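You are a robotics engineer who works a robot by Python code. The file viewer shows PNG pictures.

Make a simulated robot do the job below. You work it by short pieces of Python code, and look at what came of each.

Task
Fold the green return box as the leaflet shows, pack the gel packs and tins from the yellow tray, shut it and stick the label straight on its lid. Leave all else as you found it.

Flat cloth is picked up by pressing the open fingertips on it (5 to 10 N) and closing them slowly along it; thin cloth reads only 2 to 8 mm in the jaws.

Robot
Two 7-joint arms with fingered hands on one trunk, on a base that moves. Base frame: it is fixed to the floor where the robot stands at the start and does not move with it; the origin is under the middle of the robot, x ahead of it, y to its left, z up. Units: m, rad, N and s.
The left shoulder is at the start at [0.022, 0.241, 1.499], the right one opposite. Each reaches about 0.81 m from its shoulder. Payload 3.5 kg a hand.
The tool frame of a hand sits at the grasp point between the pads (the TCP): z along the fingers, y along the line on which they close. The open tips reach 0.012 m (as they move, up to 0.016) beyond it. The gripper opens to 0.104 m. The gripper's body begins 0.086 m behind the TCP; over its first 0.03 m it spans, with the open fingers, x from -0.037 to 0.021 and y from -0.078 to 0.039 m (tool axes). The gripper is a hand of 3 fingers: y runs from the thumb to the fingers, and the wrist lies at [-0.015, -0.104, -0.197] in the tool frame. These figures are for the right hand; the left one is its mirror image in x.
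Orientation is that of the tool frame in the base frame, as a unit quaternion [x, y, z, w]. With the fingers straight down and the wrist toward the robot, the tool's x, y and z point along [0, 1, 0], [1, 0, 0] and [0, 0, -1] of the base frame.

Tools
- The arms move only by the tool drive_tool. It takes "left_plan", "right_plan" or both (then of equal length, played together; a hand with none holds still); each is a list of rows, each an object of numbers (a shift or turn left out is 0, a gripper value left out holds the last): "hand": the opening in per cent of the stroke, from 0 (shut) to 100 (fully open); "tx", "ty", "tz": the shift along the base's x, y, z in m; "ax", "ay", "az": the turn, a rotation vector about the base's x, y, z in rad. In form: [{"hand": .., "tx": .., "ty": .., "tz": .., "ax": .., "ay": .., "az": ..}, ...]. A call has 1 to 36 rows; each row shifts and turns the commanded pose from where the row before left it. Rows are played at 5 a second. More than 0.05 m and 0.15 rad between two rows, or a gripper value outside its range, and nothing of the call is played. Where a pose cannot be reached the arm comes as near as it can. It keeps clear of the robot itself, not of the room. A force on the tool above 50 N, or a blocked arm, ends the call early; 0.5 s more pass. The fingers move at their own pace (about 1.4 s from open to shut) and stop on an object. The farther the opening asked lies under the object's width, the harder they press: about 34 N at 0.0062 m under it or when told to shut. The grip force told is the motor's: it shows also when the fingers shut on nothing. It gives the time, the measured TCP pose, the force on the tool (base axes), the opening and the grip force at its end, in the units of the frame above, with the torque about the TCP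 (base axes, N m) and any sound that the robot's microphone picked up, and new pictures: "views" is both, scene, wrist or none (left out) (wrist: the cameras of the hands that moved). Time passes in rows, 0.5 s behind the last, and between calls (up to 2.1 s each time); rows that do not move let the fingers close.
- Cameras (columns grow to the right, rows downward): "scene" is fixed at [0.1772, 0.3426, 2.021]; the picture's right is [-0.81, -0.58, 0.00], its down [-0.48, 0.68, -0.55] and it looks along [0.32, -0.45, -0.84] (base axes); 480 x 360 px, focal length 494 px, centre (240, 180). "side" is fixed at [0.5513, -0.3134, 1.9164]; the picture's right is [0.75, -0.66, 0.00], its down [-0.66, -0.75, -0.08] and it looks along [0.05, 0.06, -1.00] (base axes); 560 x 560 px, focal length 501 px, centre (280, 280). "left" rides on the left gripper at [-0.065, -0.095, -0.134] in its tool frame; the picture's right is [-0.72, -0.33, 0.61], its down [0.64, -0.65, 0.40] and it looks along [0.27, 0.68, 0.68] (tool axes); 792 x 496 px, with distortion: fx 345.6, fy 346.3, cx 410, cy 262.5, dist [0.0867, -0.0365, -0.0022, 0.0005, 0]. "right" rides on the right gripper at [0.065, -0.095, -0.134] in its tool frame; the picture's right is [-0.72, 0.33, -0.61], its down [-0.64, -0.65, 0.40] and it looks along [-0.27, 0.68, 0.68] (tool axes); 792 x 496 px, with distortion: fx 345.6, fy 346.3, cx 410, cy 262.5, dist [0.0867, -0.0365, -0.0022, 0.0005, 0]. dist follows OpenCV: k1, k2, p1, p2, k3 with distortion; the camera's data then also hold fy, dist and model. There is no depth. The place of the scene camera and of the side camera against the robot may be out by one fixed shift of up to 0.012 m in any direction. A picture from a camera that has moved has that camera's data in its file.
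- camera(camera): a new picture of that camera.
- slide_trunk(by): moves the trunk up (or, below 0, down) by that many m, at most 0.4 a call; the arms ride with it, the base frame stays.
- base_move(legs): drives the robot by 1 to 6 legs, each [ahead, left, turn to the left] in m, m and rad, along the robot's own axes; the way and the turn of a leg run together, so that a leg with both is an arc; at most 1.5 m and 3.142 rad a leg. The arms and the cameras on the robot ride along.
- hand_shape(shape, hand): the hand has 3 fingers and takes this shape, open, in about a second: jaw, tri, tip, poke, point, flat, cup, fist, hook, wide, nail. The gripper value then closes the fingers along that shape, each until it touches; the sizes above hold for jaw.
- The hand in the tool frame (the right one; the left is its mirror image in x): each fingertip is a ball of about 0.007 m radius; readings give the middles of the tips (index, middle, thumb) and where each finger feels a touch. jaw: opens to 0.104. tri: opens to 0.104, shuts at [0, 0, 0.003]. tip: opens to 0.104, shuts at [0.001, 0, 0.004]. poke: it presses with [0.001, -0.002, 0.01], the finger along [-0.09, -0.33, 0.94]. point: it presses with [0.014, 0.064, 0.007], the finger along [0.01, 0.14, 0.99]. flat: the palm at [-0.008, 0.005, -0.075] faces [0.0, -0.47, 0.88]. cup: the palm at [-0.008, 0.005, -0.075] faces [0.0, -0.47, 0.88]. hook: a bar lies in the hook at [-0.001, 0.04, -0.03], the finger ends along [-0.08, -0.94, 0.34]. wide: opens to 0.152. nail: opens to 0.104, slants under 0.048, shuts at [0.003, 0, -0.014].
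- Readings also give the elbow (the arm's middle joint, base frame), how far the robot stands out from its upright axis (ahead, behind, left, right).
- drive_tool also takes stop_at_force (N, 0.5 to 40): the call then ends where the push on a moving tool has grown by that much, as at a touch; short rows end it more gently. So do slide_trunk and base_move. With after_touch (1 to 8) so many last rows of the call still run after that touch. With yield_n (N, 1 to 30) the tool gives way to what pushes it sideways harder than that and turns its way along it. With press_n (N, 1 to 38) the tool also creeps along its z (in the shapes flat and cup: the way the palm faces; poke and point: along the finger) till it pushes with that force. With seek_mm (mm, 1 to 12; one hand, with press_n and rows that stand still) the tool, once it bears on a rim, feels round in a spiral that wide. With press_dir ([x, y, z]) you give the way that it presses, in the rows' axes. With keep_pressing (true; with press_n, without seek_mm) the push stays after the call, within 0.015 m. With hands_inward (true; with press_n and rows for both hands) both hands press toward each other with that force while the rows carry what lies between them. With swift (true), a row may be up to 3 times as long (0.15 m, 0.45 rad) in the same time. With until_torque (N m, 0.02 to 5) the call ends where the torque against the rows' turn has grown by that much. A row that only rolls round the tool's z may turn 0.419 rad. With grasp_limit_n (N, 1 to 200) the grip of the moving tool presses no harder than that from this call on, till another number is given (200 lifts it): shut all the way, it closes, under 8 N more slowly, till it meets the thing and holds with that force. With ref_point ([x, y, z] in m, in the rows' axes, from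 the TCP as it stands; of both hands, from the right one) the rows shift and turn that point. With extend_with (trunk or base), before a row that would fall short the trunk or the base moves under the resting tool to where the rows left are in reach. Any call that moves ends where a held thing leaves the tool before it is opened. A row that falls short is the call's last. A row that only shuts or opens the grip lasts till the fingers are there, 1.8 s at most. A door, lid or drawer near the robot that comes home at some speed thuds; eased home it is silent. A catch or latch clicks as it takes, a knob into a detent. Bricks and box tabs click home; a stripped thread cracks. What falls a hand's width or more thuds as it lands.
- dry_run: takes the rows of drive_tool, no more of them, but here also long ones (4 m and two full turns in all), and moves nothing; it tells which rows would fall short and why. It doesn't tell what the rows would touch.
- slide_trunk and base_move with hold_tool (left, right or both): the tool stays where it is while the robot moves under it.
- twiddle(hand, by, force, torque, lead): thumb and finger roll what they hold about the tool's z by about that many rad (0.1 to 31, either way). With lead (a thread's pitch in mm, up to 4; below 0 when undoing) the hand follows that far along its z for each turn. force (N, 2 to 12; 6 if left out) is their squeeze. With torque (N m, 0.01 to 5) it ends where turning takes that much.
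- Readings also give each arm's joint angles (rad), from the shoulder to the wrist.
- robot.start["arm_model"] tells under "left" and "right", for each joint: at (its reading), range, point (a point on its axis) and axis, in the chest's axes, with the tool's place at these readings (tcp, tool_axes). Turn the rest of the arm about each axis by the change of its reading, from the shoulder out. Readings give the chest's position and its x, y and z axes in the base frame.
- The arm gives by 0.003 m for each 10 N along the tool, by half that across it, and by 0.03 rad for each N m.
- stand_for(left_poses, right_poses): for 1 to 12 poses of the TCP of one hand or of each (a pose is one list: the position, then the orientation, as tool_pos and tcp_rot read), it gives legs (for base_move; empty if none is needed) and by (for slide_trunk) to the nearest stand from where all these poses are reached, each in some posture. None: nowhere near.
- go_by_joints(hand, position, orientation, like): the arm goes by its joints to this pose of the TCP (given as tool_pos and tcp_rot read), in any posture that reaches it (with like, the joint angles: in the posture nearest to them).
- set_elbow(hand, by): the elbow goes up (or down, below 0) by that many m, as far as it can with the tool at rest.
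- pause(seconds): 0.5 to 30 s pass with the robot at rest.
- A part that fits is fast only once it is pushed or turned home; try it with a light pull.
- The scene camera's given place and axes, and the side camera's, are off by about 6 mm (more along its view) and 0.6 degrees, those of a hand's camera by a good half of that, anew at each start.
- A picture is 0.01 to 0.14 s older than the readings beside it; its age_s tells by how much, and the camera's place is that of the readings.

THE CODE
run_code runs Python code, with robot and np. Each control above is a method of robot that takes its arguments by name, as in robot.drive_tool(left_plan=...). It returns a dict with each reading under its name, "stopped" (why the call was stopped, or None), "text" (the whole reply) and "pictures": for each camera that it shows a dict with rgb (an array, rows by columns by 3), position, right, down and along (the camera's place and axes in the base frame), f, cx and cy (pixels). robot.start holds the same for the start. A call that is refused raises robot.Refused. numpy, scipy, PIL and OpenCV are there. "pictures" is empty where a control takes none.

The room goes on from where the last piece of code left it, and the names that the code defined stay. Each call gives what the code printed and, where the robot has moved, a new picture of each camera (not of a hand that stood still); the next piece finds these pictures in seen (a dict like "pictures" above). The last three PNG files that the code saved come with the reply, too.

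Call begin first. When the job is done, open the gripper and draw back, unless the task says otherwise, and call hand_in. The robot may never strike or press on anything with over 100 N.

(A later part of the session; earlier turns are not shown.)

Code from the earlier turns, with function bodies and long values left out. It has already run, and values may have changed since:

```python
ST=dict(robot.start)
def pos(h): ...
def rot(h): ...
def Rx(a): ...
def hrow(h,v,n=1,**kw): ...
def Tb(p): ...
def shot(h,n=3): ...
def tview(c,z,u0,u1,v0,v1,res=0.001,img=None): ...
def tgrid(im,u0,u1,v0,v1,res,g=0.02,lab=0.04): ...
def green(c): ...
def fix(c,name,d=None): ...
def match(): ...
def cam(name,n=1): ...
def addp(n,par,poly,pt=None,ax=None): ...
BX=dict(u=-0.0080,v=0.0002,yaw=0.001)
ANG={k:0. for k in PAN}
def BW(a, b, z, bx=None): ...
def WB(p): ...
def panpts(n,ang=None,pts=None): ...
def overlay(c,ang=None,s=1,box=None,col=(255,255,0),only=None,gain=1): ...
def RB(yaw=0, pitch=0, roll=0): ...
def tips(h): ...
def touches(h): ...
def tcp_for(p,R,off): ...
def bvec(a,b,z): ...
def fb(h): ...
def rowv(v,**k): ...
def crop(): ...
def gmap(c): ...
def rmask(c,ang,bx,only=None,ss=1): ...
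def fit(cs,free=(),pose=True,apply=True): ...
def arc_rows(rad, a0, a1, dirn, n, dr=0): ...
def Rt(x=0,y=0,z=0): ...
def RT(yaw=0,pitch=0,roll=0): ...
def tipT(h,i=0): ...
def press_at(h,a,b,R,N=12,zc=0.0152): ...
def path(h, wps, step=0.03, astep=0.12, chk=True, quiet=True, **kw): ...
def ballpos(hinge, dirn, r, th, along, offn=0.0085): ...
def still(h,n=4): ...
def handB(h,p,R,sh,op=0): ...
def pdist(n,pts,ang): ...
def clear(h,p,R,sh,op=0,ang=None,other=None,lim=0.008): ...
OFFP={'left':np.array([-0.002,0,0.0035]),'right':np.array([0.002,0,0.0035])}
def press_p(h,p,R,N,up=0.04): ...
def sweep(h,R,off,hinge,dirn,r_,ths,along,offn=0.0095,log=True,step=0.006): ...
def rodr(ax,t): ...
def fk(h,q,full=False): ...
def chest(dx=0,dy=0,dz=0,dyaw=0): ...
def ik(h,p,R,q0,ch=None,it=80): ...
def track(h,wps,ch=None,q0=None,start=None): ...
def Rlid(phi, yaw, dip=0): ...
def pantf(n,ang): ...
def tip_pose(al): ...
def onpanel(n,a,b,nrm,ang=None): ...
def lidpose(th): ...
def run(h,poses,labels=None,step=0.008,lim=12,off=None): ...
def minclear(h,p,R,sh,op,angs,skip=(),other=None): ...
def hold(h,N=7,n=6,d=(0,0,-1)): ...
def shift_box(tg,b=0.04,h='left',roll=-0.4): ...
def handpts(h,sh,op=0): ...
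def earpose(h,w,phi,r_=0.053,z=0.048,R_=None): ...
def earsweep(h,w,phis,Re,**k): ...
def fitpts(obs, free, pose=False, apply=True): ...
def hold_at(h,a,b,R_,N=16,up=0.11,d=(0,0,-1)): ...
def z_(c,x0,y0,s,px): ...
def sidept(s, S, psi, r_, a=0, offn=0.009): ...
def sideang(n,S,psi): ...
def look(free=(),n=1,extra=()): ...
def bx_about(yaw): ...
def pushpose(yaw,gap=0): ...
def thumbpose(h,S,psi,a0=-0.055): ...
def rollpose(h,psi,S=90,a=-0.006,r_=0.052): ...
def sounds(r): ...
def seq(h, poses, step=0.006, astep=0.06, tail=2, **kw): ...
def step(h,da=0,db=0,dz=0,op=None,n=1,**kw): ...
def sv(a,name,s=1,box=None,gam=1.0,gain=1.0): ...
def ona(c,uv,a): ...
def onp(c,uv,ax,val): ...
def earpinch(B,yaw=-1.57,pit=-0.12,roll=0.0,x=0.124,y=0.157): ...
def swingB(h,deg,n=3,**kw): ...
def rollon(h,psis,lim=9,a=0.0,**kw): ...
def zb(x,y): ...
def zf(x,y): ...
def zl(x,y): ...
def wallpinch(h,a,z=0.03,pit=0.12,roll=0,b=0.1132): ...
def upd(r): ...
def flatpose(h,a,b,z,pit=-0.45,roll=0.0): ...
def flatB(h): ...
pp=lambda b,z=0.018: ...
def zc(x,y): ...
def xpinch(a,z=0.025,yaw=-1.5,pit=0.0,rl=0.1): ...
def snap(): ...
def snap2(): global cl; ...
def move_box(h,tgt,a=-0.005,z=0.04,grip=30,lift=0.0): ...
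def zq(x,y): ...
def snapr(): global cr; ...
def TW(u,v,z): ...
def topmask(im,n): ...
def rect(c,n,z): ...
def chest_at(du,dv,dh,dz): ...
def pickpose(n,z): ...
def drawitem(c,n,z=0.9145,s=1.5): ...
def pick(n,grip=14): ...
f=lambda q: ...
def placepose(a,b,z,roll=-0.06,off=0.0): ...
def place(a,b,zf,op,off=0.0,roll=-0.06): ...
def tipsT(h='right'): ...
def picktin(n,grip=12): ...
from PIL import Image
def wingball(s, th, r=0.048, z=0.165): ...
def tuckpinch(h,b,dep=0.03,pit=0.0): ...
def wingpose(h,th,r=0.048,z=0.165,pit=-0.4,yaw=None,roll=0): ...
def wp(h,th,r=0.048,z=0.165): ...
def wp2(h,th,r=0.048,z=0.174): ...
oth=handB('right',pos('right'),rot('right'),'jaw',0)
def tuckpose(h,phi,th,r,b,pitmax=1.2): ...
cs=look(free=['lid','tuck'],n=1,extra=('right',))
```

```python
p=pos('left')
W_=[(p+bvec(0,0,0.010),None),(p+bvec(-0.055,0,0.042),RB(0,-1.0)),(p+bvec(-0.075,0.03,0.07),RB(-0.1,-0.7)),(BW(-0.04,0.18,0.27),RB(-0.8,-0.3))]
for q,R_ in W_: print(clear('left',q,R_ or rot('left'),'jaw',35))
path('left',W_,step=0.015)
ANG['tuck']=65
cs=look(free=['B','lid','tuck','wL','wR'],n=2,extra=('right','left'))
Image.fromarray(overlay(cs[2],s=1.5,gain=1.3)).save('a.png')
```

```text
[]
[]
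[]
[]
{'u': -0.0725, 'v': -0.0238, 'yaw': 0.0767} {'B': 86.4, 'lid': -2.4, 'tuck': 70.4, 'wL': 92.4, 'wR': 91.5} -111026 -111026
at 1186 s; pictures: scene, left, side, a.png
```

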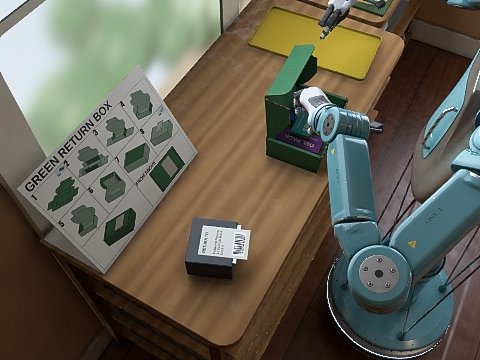

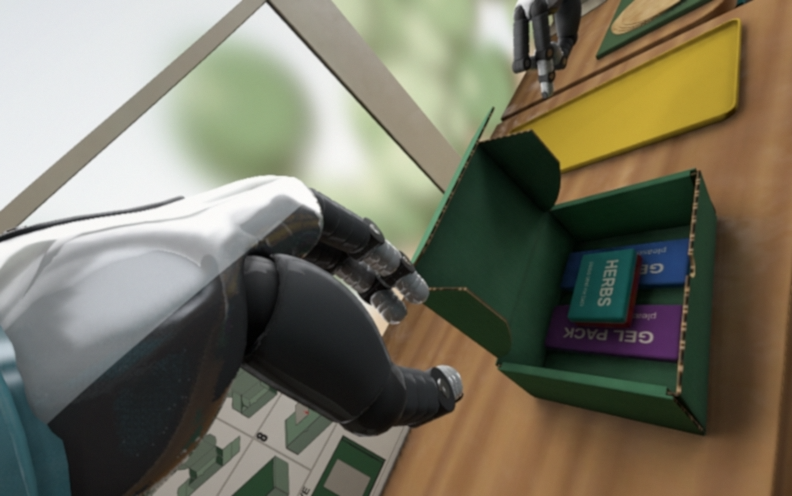

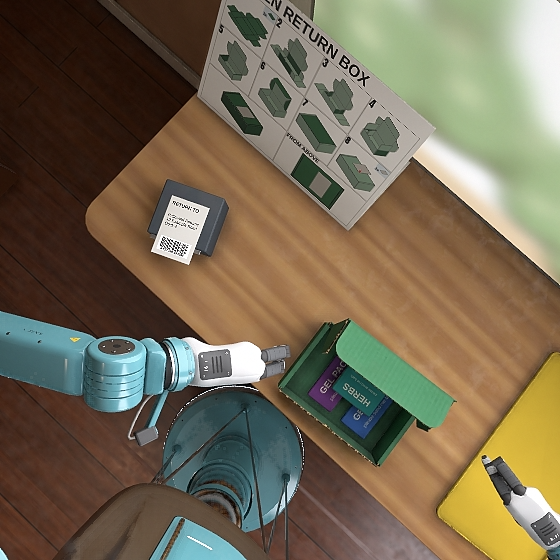

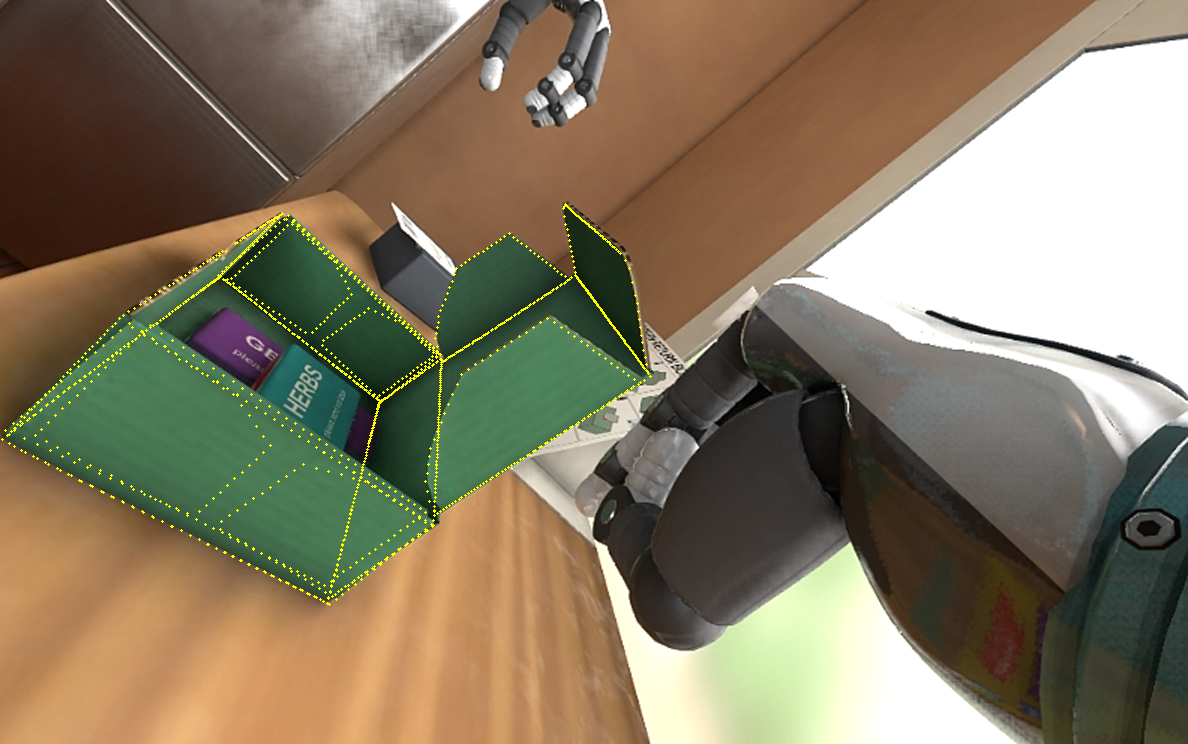

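```python
def lidA(phi,th): return dict(ANG,lid=180-phi-ANG['B'],tuck=th)
def hinge(): return panpts('B',None,[(0.144,0)])[0]
def cagepts(phi,th,rf,rt,b=0.0):
    H=hinge(); f=np.radians(phi); g=np.radians(phi-th)
    e=np.array([-np.cos(f),0,np.sin(f)]); n=np.array([np.sin(f),0,np.cos(f)])
    d=np.array([-np.cos(g),0,np.sin(g)]); m=np.array([np.sin(g),0,np.cos(g)])
    Fb=H+rf*e+0.0085*n+[0,b,0]; Tb_=H+0.145*e+rt*d+0.0085*m+[0,b,0]
    return Fb,Tb_,H+0.145*e+0.064*d
def pushpose(h,phi,rf,op,pit,b=0.0):
    Fb=cagepts(phi,70,rf,0.03,b)[0]; D=0.0145+0.001045*op
    R_=RB(0,pit,0); return tcp_for(BW(*Fb),R_,[0,D/2,0.0035]),R_,op
def cagepose(h,phi,th,rf=0.11,rt=0.038,b=0.0):
    Fb,Tb_,tip=cagepts(phi,th,rf,rt,b); v=Fb-Tb_; D=np.linalg.norm(v); pit=-np.arctan2(v[2],v[0])
    R_=RB(0,pit,0); return tcp_for(BW(*((Fb+Tb_)/2)),R_,[0,0,0.0035]),R_,float((D-0.0145)/0.001045)
print(hinge(),panpts('F',None,[(-0.145,0.05)]))
P1=[(101,0.125,95,-0.15),(90,0.125,95,-0.15),(75,0.125,95,-0.12),(60,0.123,90,-0.08),(48,0.118,80,-0.05),(36,0.112,70,-0.05)]
for phi,rf,op,pit in P1:
    p,R_,op=pushpose('left',phi,rf,op,pit); print(phi,WB(p).round(3),clear('left',p,R_,'jaw',op,lidA(min(phi,96),70)))
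P2=[(35,70),(34,80),(33,90),(32,99),(27,100),(23,100),(19,98)]
for phi,th in P2:
    p,R_,op=cagepose('left',phi,th); print(phi,th,WB(p).round(3),round(op),(R_*RB().inv()).magnitude().round(2),cagepts(phi,th,0.11,0.038)[2].round(4),clear('left',p,R_,'jaw',op,lidA(phi,th)))
track('left',[(pushpose('left',*P1[0])[0]+[0,0,0.09],pushpose('left',*P1[0])[1])]+[pushpose('left',*x)[:2] for x in P1]+[cagepose('left',*x)[:2] for x in P2])
p,R_,op=cagepose('left',33,90); oth=handB('left',p,R_,'jaw',op)
for pit in (-0.3,-0.6):
  for yaw in (1.3,1.55):
    for roll in (0.2,0.4):
        R_=RB(yaw,pit,roll); p=tcp_for(BW(0.0865,0,0.054),R_,OFFP['right'])
        q,e,el=ik('right',p,R_,ST['right_joint angles'])
        print(pit,yaw,roll,'e %.3f'%e,q.round(2)[[3,5,6]],clear('right',p,R_,'poke',0,lidA(34,80),oth))
```

```text
[0.0784 0.     0.0714] [[-0.0787  0.05    0.0723]]
101 [0.054 0.    0.187] ['idx1-lid -3.7', 'idx1-tuck -3.7']
90 [ 0.03  -0.     0.191] ['idx1-lid -9.3', 'idx1-tuck -9.4']
75 [-0.003  0.     0.191] ['idx1-lid -3.8', 'idx1-tuck -3.8']
60 [-0.03  -0.     0.181] ['idx2-lid -0.7', 'idx1-tuck 3.7']
48 [-0.043  0.     0.166] ['idx2-lid -0.6', 'thb2-tuck 6.7']
36 [-0.051 -0.     0.145] ['idx2-lid -0.5']
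Traceback (most recent call last):
  File "code192", line 21, in <module>
    p,R_,op=cagepose('left',phi,th); print(phi,th,WB(p).round(3),round(op),(R_*RB().inv()).magnitude().round(2),cagepts(phi,th,0.11,0.038)[2].round(4),clear('left',p,R_,'jaw',op,lidA(phi,th)))
                                                                           ^^^^^^^^^^^^^^^^^^^^^^^^^^^^^^^^^
AttributeError: 'float' object has no attribute 'round'
at 1186 s; pictures: none, as the robot has not moved
```

```python
P1=[(101,0.134,85,-0.05),(90,0.134,85,-0.05),(75,0.132,85,-0.05),(60,0.126,85,-0.05),(48,0.118,80,-0.03),(36,0.112,70,-0.03)]
for phi,rf,op,pit in P1:
    p,R_,op=pushpose('left',phi,rf,op,pit); print(phi,WB(p).round(3),clear('left',p,R_,'jaw',op,lidA(min(phi,96),70)))
for phi,th in P2:
    p,R_,op=cagepose('left',phi,th); print(phi,th,WB(p).round(3),round(op),round((R_*RB().inv()).magnitude(),2),cagepts(phi,th,0.11,0.038)[2].round(4),clear('left',p,R_,'jaw',op,lidA(phi,th)))
track('left',[(pushpose('left',*P1[0])[0]+[0,0,0.09],pushpose('left',*P1[0])[1])]+[pushpose('left',*x)[:2] for x in P1]+[cagepose('left',*x)[:2] for x in P2])
p,R_,op=cagepose('left',33,90); oth=handB('left',p,R_,'jaw',op)
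for pit in (-0.3,-0.6):
  for yaw in (1.3,1.55):
    for roll in (0.2,0.4):
        R_=RB(yaw,pit,roll); p=tcp_for(BW(0.0865,0,0.054),R_,OFFP['right'])
        q,e,el=ik('right',p,R_,ST['right_joint angles'])
        print(pit,yaw,roll,'e %.3f'%e,q.round(2)[[3,5,6]],clear('right',p,R_,'poke',0,lidA(34,80),oth))
print(ST['chest position'])
```

```text
101 [ 0.061 -0.     0.202] ['idx1-lid 6.0', 'idx1-tuck 6.0']
90 [ 0.035 -0.     0.206] ['idx1-lid -2.6', 'idx1-tuck -2.6']
75 [0.001 0.    0.202] ['idx2-lid -0.8', 'idx1-tuck 0.2']
60 [-0.029  0.     0.186] ['idx2-lid -0.7', 'idx1-tuck 4.5']
48 [-0.043 -0.     0.167] ['idx2-lid -0.5', 'thb2-tuck 7.6']
36 [-0.051 -0.     0.146] ['idx2-lid -0.5']
35 70 [-0.042 -0.     0.144] 53 0.02 [-0.0928  0.      0.1178] ['idx2-lid -0.6', 'thb2-tuck 0.2']
34 80 [-0.042  0.     0.139] 50 0.13 [-0.0862  0.      0.1064] ['idx2-lid -0.7', 'thb2-tuck 0.1']
33 90 [-0.041  0.     0.134] 47 0.24 [-0.078   0.      0.0967] ['idx2-lid -0.7', 'thb2-tuck -0.0']
32 99 [-0.04 -0.    0.13] 44 0.34 [-0.0695  0.      0.0893] ['idx2-lid -0.7', 'thb2-tuck -0.2']
27 100 [-0.044 -0.     0.119] 44 0.44 [-0.0695  0.      0.076 ] ['idx2-lid -0.7', 'thb2-tuck -0.2']
23 100 [-0.047 -0.     0.111] 44 0.51 [-0.0694  0.      0.0657] ['idx2-lid -0.7', 'thb2-tuck -0.2']
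19 98 [-0.05  -0.     0.102] 44 0.56 [-0.0709  0.      0.0557] ['thb2-F 7.1', 'idx2-lid -0.7', 'thb2-tuck -0.1']
  err 0.000 [ 1.21  0.06 -1.1   1.65  0.47 -1.82  1.17] elbow [-0.21  0.23  1.28]
  err 0.000 [ 1.07  0.1  -1.21  1.61  0.35 -1.65  1.23] elbow [-0.23  0.24  1.23]
  err 0.000 [ 1.05  0.11 -1.22  1.72  0.34 -1.72  1.27] elbow [-0.23  0.24  1.23]
  err 0.000 [ 1.01  0.12 -1.26  1.84  0.31 -1.81  1.33] elbow [-0.24  0.25  1.22]
  err 0.000 [ 0.96  0.13 -1.31  1.92  0.26 -1.85  1.38] elbow [-0.25  0.25  1.2 ]
  err 0.000 [ 0.92  0.14 -1.34  1.93  0.24 -1.84  1.41] elbow [-0.26  0.25  1.19]
  err 0.000 [ 0.88  0.15 -1.37  1.92  0.2  -1.81  1.43] elbow [-0.27  0.25  1.18]
  err 0.000 [ 0.89  0.15 -1.36  1.88  0.22 -1.78  1.42] elbow [-0.26  0.25  1.18]
  err 0.000 [ 0.88  0.16 -1.44  1.91  0.09 -1.77  1.47] elbow [-0.27  0.25  1.18]
  err 0.000 [ 0.86  0.17 -1.52  1.92 -0.05 -1.76  1.52] elbow [-0.27  0.26  1.18]
  err 0.000 [ 0.85  0.17 -1.59  1.91 -0.17 -1.76  1.57] elbow [-0.28  0.26  1.17]
  err 0.000 [ 0.83  0.16 -1.68  1.88 -0.31 -1.76  1.63] elbow [-0.28  0.25  1.16]
  err 0.000 [ 0.81  0.15 -1.73  1.85 -0.4  -1.76  1.68] elbow [-0.29  0.25  1.16]
  err 0.000 [ 0.79  0.15 -1.78  1.81 -0.47 -1.76  1.72] elbow [-0.29  0.25  1.15]
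-0.3 1.3 0.2 e 0.000 [ 0.62 -1.04 -1.3 ] ['thb1-B -3.1', 'thb1-lid -4.6']
-0.3 1.3 0.4 e 0.014 [ 0.2  -1.2  -1.39] ['thb1-B -2.4', 'thb1-lid -2.4']
-0.3 1.55 0.2 e 0.018 [ 0.2  -1.26 -1.64] ['thb1-B -0.1', 'thb1-lid -0.1']
-0.3 1.55 0.4 e 0.044 [ 0.39 -1.29 -1.39] ['idx2-B 0.6', 'thb1-lid 3.6']
-0.6 1.3 0.2 e 0.000 [ 0.45 -1.11 -1.67] ['thb2-B -6.7', 'thb0-lid -14.2']
-0.6 1.3 0.4 e 0.012 [ 0.2  -1.21 -1.61] ['thb1-B -9.5', 'thb1-lid -12.7']
-0.6 1.55 0.2 e 0.029 [ 0.12 -1.33 -1.85] ['thb1-B -5.6', 'thb1-lid -5.6']
-0.6 1.55 0.4 e 0.047 [ 0.08 -1.38 -1.68] ['thb1-B -2.3', 'thb1-lid -2.2']
[0.1247, -0.548, 1.3783]
at 1186 s; pictures: none, as the robot has not moved
```

```python
bb=-0.03
p,R_,op=cagepose('left',33,90,b=bb); oth=handB('left',p,R_,'jaw',op)
for pit in (0.15,0,-0.15):
  for yaw in (1.1,1.35):
    for roll in (0.1,0.25):
        R_=RB(yaw,pit,roll); p=tcp_for(BW(0.0865,bb,0.057),R_,OFFP['right'])
        q,e,el=ik('right',p,R_,ST['right_joint angles'],chest(dz=-0.05))
        print(pit,yaw,roll,'e %.3f'%e,q.round(2)[[3,5,6]],clear('right',p,R_,'poke',0,lidA(36,80),oth))
track('left',[pushpose('left',*x,b=bb)[:2] for x in P1]+[cagepose('left',*x,b=bb)[:2] for x in P2],ch=chest(dz=-0.05))
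```

```text
0.15 1.1 0.1 e 0.000 [ 1.05 -1.13 -0.48] ['idx2-B 0.5', 'idx2-lid 2.6', 'cam-OTHER.idx0 17.5']
0.15 1.1 0.25 e 0.000 [ 0.8  -1.21 -0.64] ['idx2-B 0.5', 'idx2-lid 3.8']
0.15 1.35 0.1 e 0.000 [ 0.87 -1.23 -0.84] ['idx1-B 0.3', 'idx1-lid 0.3']
0.15 1.35 0.25 e 0.000 [ 0.39 -1.34 -1.07] ['idx2-B 0.5', 'idx2-lid 2.4']
0 1.1 0.1 e 0.000 [ 1.16 -1.01 -0.52] ['idx2-B 0.5', 'idx2-lid 1.7']
0 1.1 0.25 e 0.000 [ 0.95 -1.1  -0.65] ['idx2-B 0.5', 'idx2-lid 3.1']
0 1.35 0.1 e 0.000 [ 0.95 -1.15 -0.9 ] ['idx2-B 0.0', 'idx1-lid 0.1']
0 1.35 0.25 e 0.000 [ 0.61 -1.28 -1.04] ['idx2-B 0.5', 'idx2-lid 2.0']
-0.15 1.1 0.1 e 0.000 [ 1.23 -0.89 -0.61] ['idx2-B 0.5', 'thb1-lid -2.3']
-0.15 1.1 0.25 e 0.000 [ 1.05 -0.99 -0.71] ['idx2-B 0.5', 'thb1-lid -0.1']
-0.15 1.35 0.1 e 0.000 [ 0.99 -1.09 -1.01] ['idx2-B -0.3', 'idx1-lid -0.1']
-0.15 1.35 0.25 e 0.000 [ 0.7  -1.22 -1.09] ['idx2-B 0.5', 'idx2-lid 1.6']
  err 0.000 [ 1.17 -0.01 -1.17  1.55  0.4  -1.73  1.21] elbow [-0.22  0.21  1.21]
  err 0.000 [ 1.15  0.   -1.18  1.65  0.4  -1.81  1.26] elbow [-0.22  0.21  1.21]
  err 0.000 [ 1.11  0.01 -1.21  1.77  0.38 -1.9   1.32] elbow [-0.22  0.21  1.19]
  err 0.000 [ 1.06  0.01 -1.26  1.86  0.34 -1.95  1.38] elbow [-0.23  0.21  1.18]
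  err 0.000 [ 1.02  0.02 -1.29  1.88  0.32 -1.95  1.41] elbow [-0.24  0.21  1.17]
  err 0.000 [ 0.98  0.03 -1.33  1.89  0.29 -1.92  1.43] elbow [-0.24  0.22  1.16]
  err 0.000 [ 0.99  0.03 -1.32  1.85  0.3  -1.89  1.42] elbow [-0.24  0.22  1.16]
  err 0.000 [ 0.98  0.04 -1.4   1.89  0.18 -1.88  1.47] elbow [-0.25  0.22  1.16]
  err 0.000 [ 0.98  0.05 -1.49  1.91  0.06 -1.88  1.52] elbow [-0.25  0.22  1.15]
  err 0.000 [ 0.97  0.05 -1.57  1.92 -0.05 -1.88  1.56] elbow [-0.25  0.22  1.15]
  err 0.000 [ 0.95  0.05 -1.66  1.9  -0.17 -1.88  1.62] elbow [-0.25  0.22  1.14]
  err 0.000 [ 0.94  0.04 -1.73  1.88 -0.26 -1.88  1.66] elbow [-0.26  0.22  1.14]
  err 0.000 [ 0.92  0.04 -1.78  1.85 -0.33 -1.89  1.7 ] elbow [-0.26  0.22  1.13]
at 1186 s; pictures: none, as the robot has not moved
```

```python
upd(robot.slide_trunk(by=-0.03))
print(tips('left'),tips('right'))
hrow('left',85)
p,R_,op=pushpose('left',*P1[0],b=bb)
path('left',[(BW(0.0,0.1,0.30),RB(-0.4,-0.15)),(p+[0,0,0.09],R_),(p+[0,0,0.03],R_)])
path('left',[(p,R_)],step=0.008,stop_at_force=3)
print(tips('left'),fb('left').round(1))
seq('left',[pushpose('left',*x,b=bb) for x in [(96,0.134,85,-0.05),(90,0.134,85,-0.05),(82,0.133,85,-0.05),(75,0.132,85,-0.05),(68,0.129,85,-0.05)]],step=0.006)
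ANG['lid']=180-68-ANG['B']
cs=look(free=['B','lid','tuck'],n=1,extra=('right','left'))
Image.fromarray(overlay(cs[2],s=1.5,gain=1.3)).save('a.png')
```

```text
[[-0.0273  0.1562  0.2446]
 [-0.0156  0.1694  0.2443]
 [-0.0589  0.1968  0.2303]] [[ 0.0497 -0.2106  0.1447]
 [ 0.0461 -0.2434  0.1838]
 [ 0.0334 -0.2361  0.1759]]
[[ 0.1117 -0.0369  0.2024]
 [ 0.1118 -0.0206  0.2019]
 [ 0.009  -0.0309  0.1976]] [0.1 0.8 1.1]
F [1.2 0.5 2.1] other [-0.3  0.3  0.3] w 0.0857 grip 0.0 touch [[-0.0073, 0.046, 0.0051], [0.0105, 0.0457, 0.0053], None]
[[ 0.0371 -0.0371  0.1924]
 [ 0.0381 -0.0184  0.1923]
 [-0.0656 -0.0301  0.188 ]]
{'u': -0.0761, 'v': -0.0228, 'yaw': 0.099} {'B': 85.5, 'lid': 23.2, 'tuck': 68.7} -108228 -108228
at 1197 s; pictures: scene, right, left, side, a.png
```

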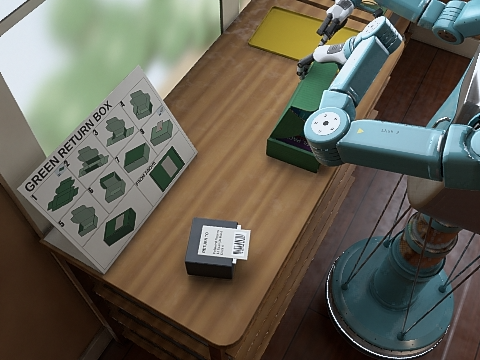

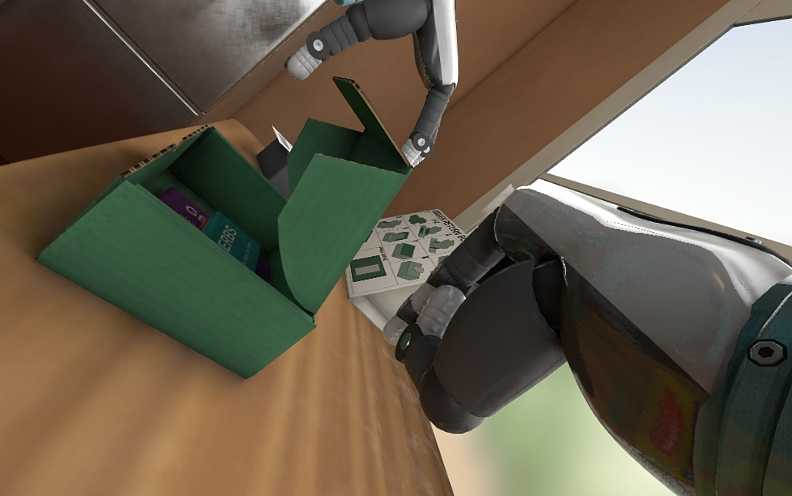

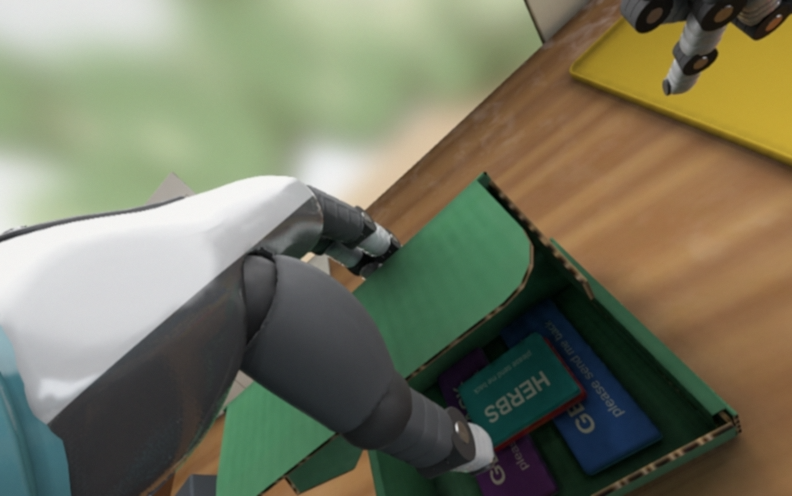

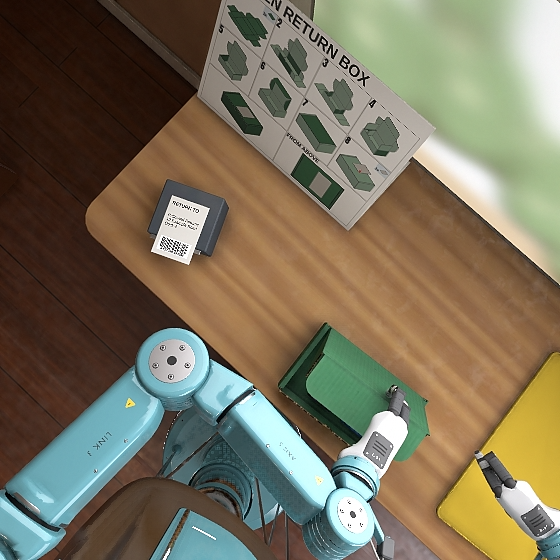

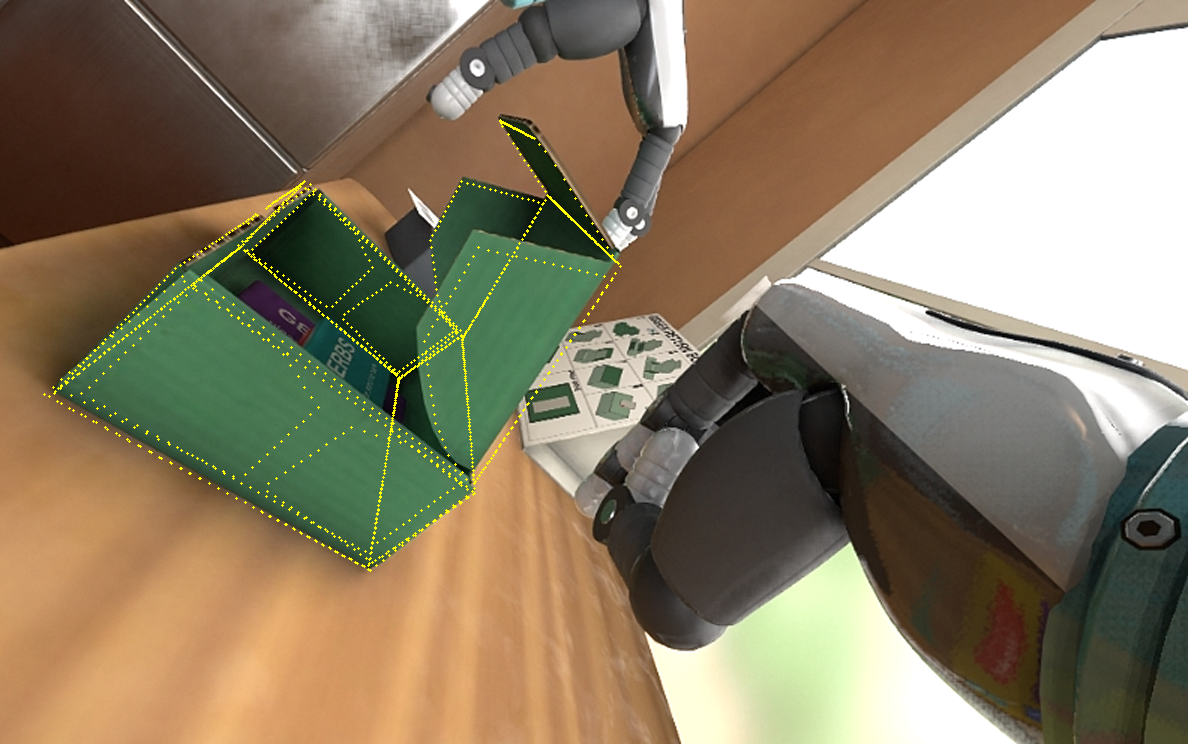

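```python
BX.update(u=-0.0735,v=-0.0238,yaw=0.0767); ANG.update(B=90,lid=21,tuck=70)
fit(cs,free=['B','lid','tuck'])
Image.fromarray(overlay(cs[2],s=2.5,gain=1.3,box=(20,50,460,400))).save('a.png')
Image.fromarray(overlay(cs[3],s=1.5,gain=1.5)).save('b.png')
```

```text
{'u': -0.0742, 'v': -0.0222, 'yaw': 0.0784} {'B': 91.1, 'lid': 15.9, 'tuck': 74.2} -109185 -109185
at 1197 s; pictures: a.png, b.png
```

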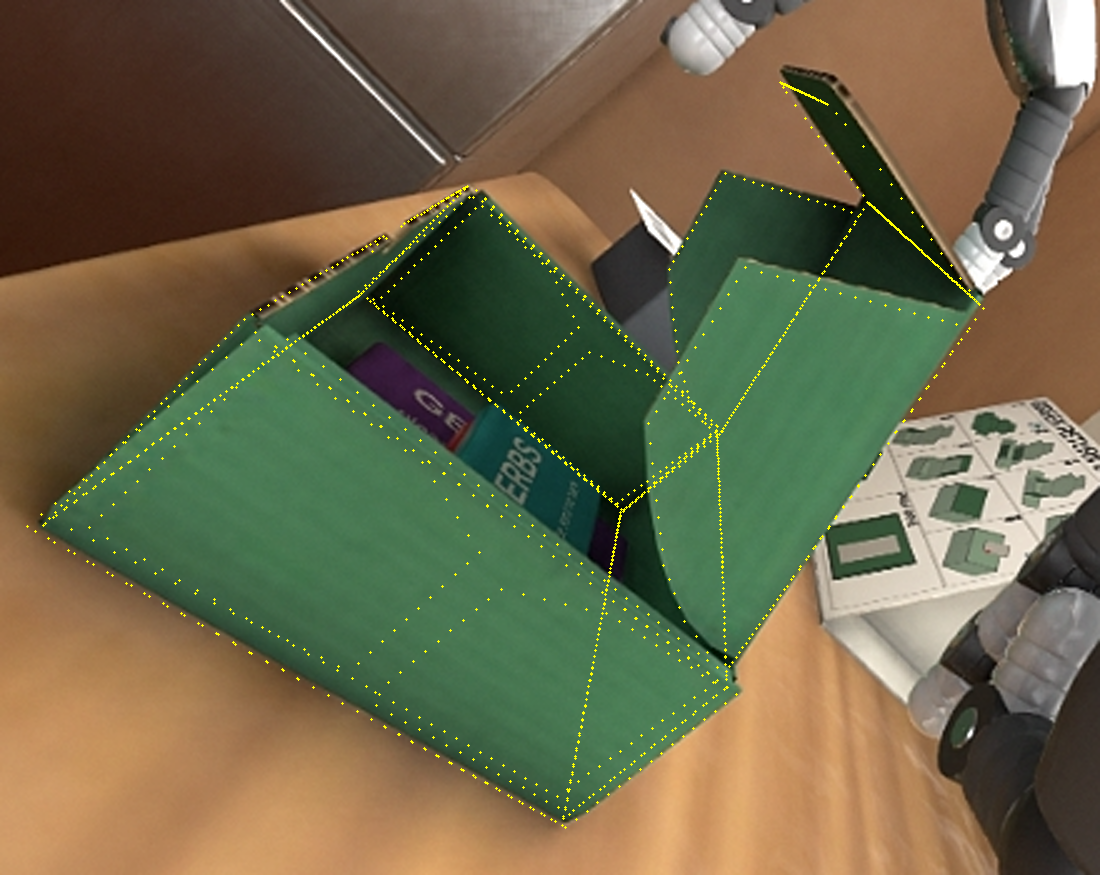

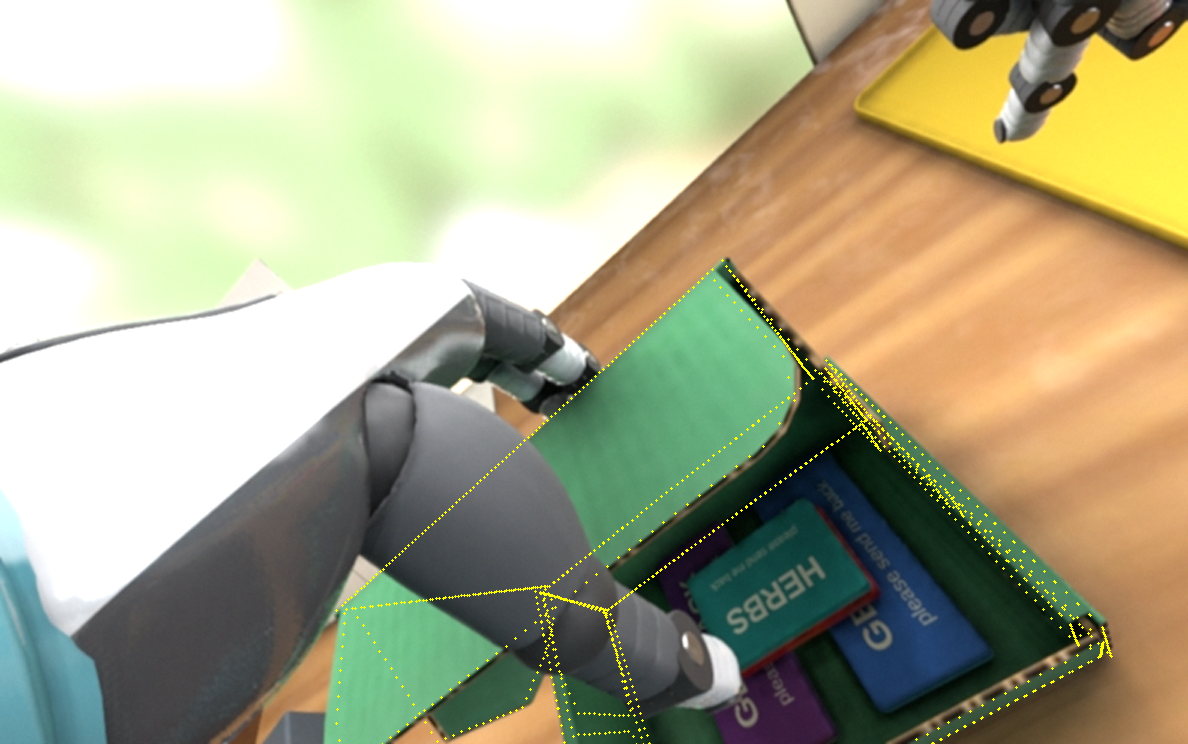

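```python
ANG.update(B=90,tuck=70)
seq('left',[pushpose('left',*x,b=bb) for x in [(66,0.129,85,-0.05),(60,0.126,85,-0.05),(54,0.122,82,-0.04),(48,0.118,80,-0.03)]],step=0.005)
ANG['lid']=180-48-ANG['B']
cs=look(free=['B','lid'],n=1,extra=('right','left'))
Image.fromarray(overlay(cs[2],s=2.5,gain=1.3,box=(20,50,460,400))).save('a.png')
Image.fromarray(overlay(cs[1],s=5,box=(240,50,370,190),gain=1.8)).save('b.png')
```

```text
F [0.5 0.6 7.1] other [-0.1 -0.2 -0.1] w 0.0839 grip 4.8 touch [[-0.0066, 0.043, 0.0069], [0.0115, 0.0425, 0.0055], [-0.0009, -0.0412, -0.0156]]
[[-0.0009 -0.0371  0.1676]
 [-0.0002 -0.0191  0.1675]
 [-0.095  -0.0317  0.1637]]
{'u': -0.0914, 'v': -0.0217, 'yaw': 0.0422} {'B': 93.3, 'lid': 28.3} -115548 -115548
at 1200 s; pictures: scene, left, side, a.png, b.png
```

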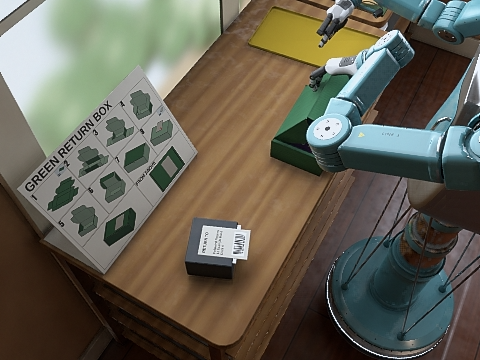

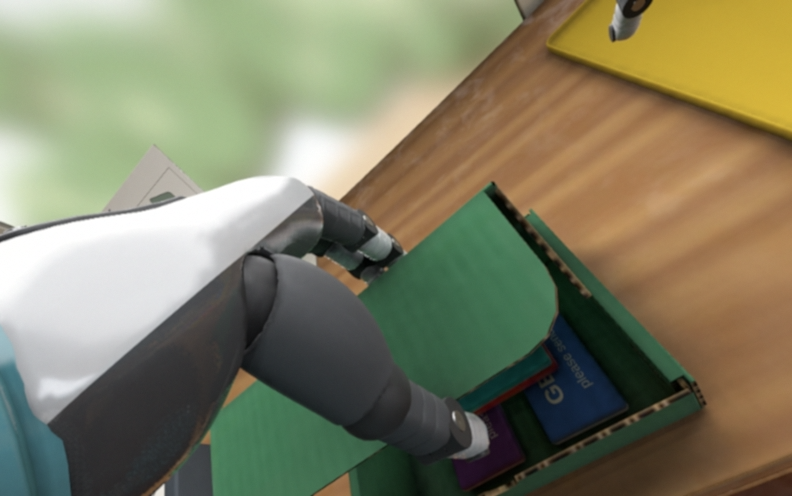

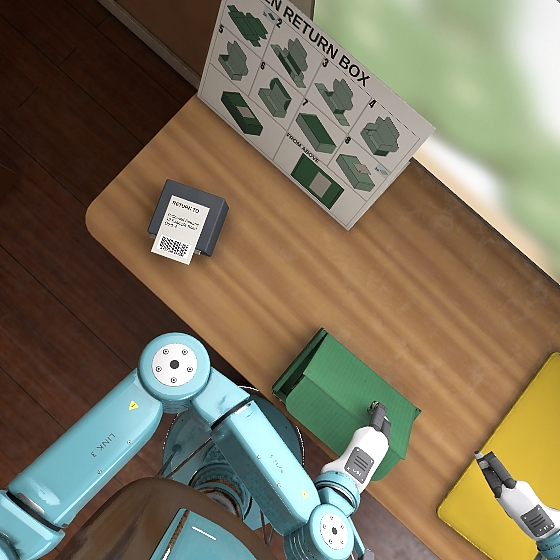

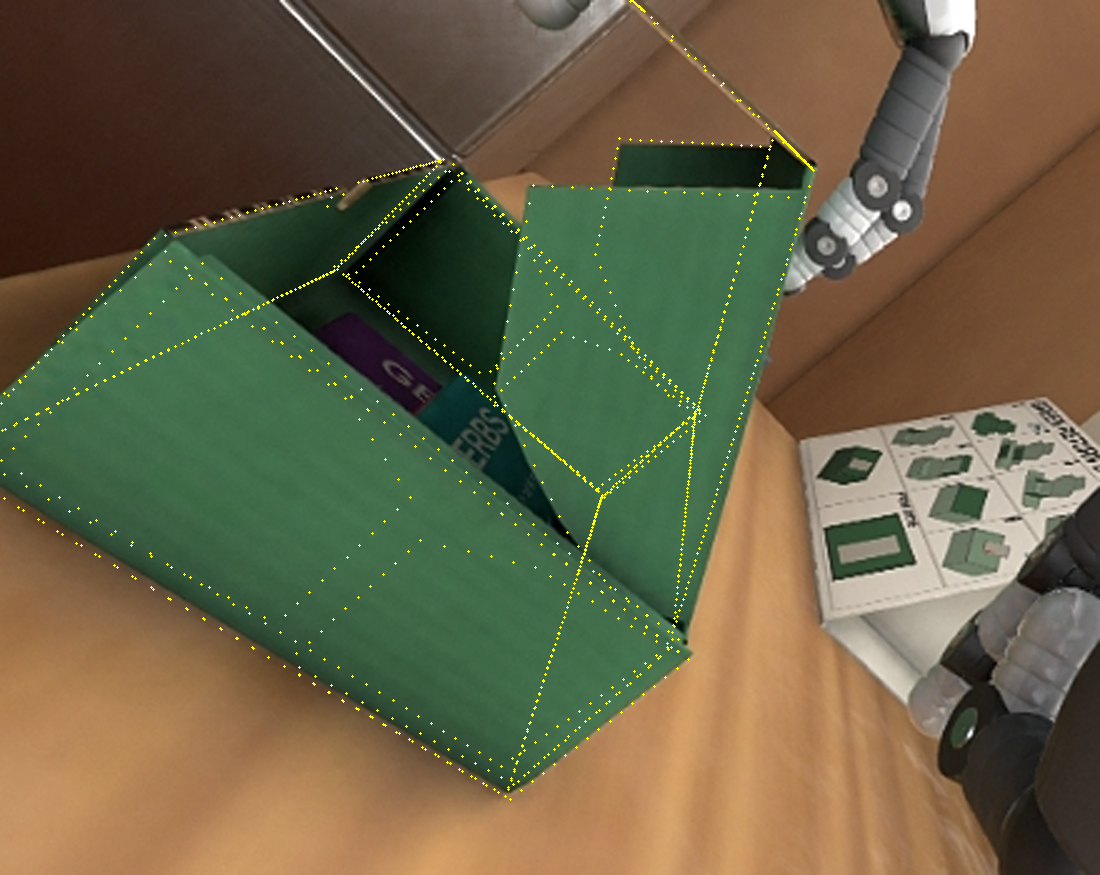

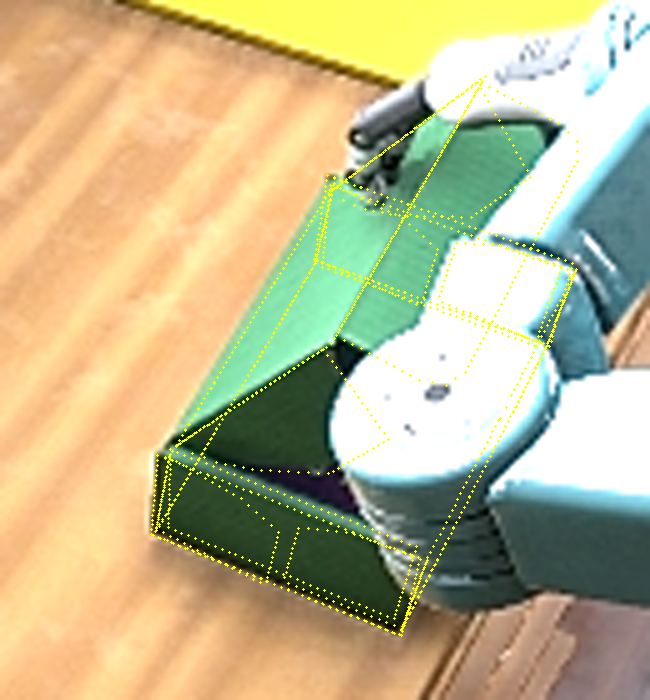

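```python
print(tips('left'))
step('left',dz=0.004,n=2)
step('left',da=0.012,dz=0.001,n=4)
step('left',da=0.012,dz=0.001,n=4)
BX['u']+=0.02
cs=look(free=['B','lid','tuck'],n=1,extra=('right','left'))
print(tips('left'),ST['left_touch'])
Image.fromarray(overlay(cs[2],s=2.5,gain=1.3,box=(20,20,460,400))).save('a.png')
```

```text
[[ 0.0176 -0.0383  0.1676]
 [ 0.0176 -0.0203  0.1675]
 [-0.0766 -0.0364  0.1637]]
F [1.3 0.  1.3] oth [ 0.2 -0.2  0. ] w 0.0868 g 5.2 fing [ 0.02   -0.0302  0.1679] thumb [-0.0741 -0.0365  0.1659]  
F [-0.4  0.2  3.4] oth [ 0.  -0.1  0. ] w 0.0836 g 1.5 fing [ 0.0301 -0.0307  0.17  ] thumb [-0.0647 -0.0363  0.1662]  
F [-0.3  0.2  1.6] oth [ 0.1 -0.   0.2] w 0.0789 g 4.5 fing [ 0.0404 -0.0305  0.169 ] thumb [-0.05   -0.037   0.1675]  
{'u': -0.0908, 'v': -0.021, 'yaw': 0.0408} {'B': 93.5, 'lid': 15.9, 'tuck': 86.8} -120627 -120627
[[ 0.0394 -0.0395  0.1683]
 [ 0.0402 -0.0227  0.1697]
 [-0.0506 -0.0377  0.1675]] [[-0.0058, 0.0406, 0.006], [0.0116, 0.0415, 0.006], [-0.0007, -0.039, -0.0203]]
at 1204 s; pictures: scene, left, side, a.png
```

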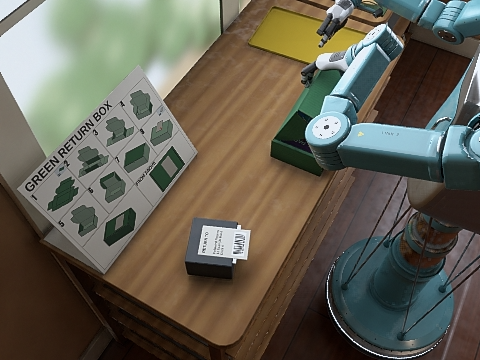

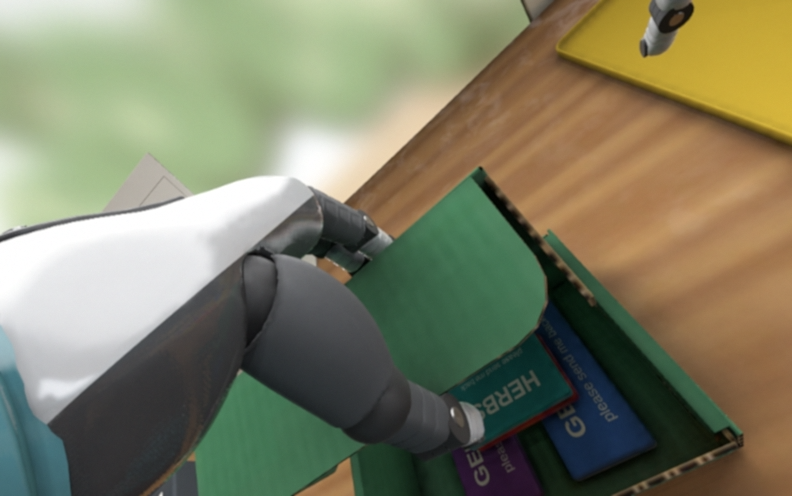

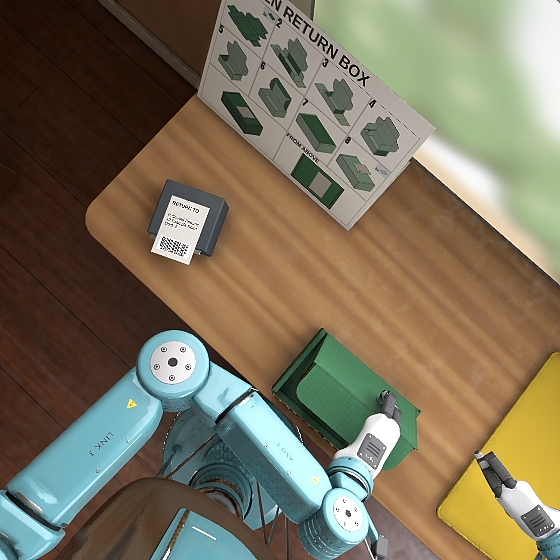

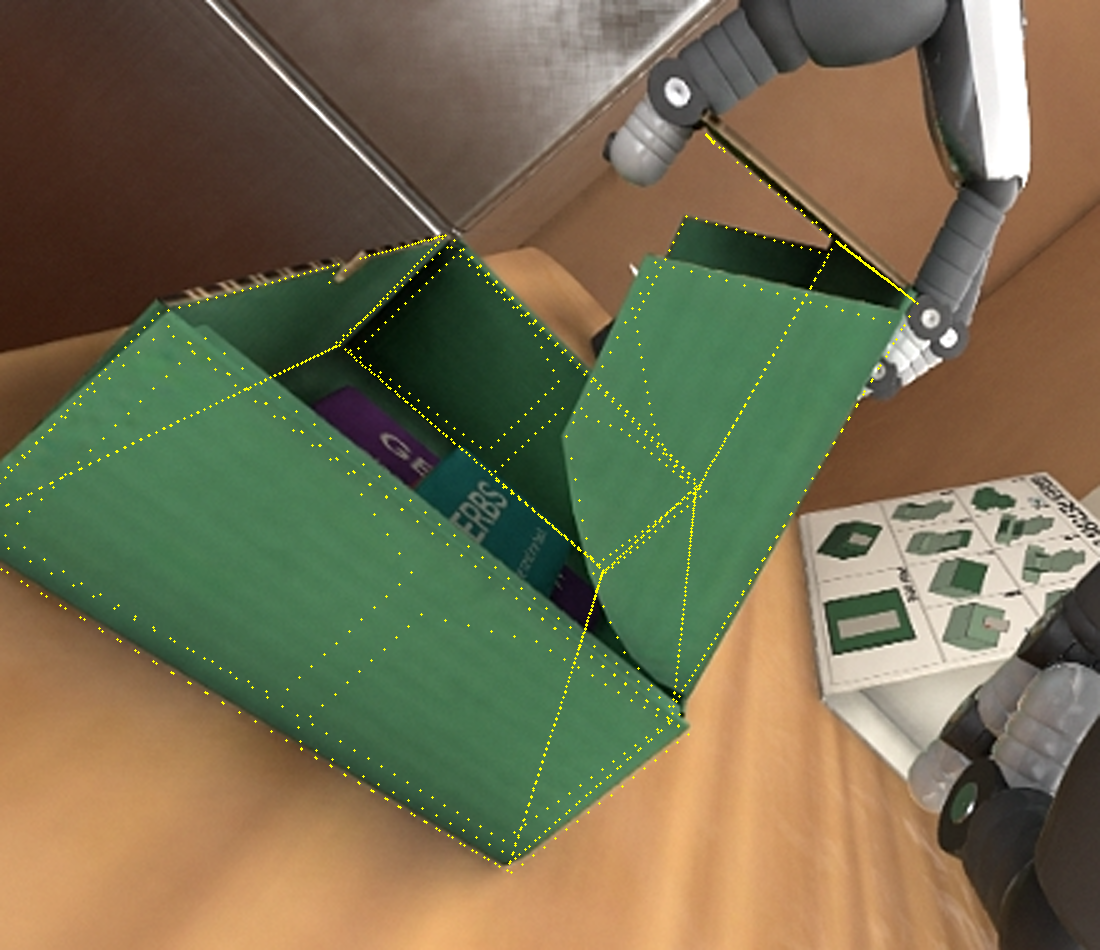

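```python
ANG.update(B=92.5,tuck=70)
seq('left',[pushpose('left',74,0.118,100,-0.05,b=bb),pushpose('left',73,0.136,100,-0.05,b=bb)],step=0.005)
print(ST['left_joint angles'])
seq('left',[pushpose('left',*x,b=bb) for x in [(68,0.134,100,-0.05),(63,0.131,100,-0.05),(58,0.128,100,-0.05)]],step=0.004)
ANG['lid']=180-58-ANG['B']
cs=look(free=['B','lid'],n=1,extra=('right','left'))
print(ST['left_joint angles'])
Image.fromarray(overlay(cs[2],s=2.5,gain=1.3,box=(20,20,460,400))).save('a.png')
```

```text
F [ 0.3  0.5 -0.4] other [-0.2 -0.3 -0.4] w 0.0976 grip 0.1 touch None
[[ 0.0374 -0.0372  0.2025]
 [ 0.0376 -0.02    0.2023]
 [-0.0795 -0.0306  0.1988]]
[1.295, 0.077, -1.475, 1.93, 0.586, -1.85, 1.63]
F [ 1.1 -0.1  1.2] other [-0.1 -0.6 -0.1] w 0.0947 grip 0.1 touch [[-0.0059, 0.0525, 0.0045], None, None]
[[ 0.0085 -0.0355  0.1876]
 [ 0.0104 -0.0192  0.1865]
 [-0.1068 -0.0288  0.1838]]
{'u': -0.0944, 'v': -0.0209, 'yaw': 0.037} {'B': 92.9, 'lid': 28.5} -105369 -105369
[1.299, 0.08, -1.56, 2.007, 0.593, -1.859, 1.74]
at 1210 s; pictures: scene, left, side, a.png
```

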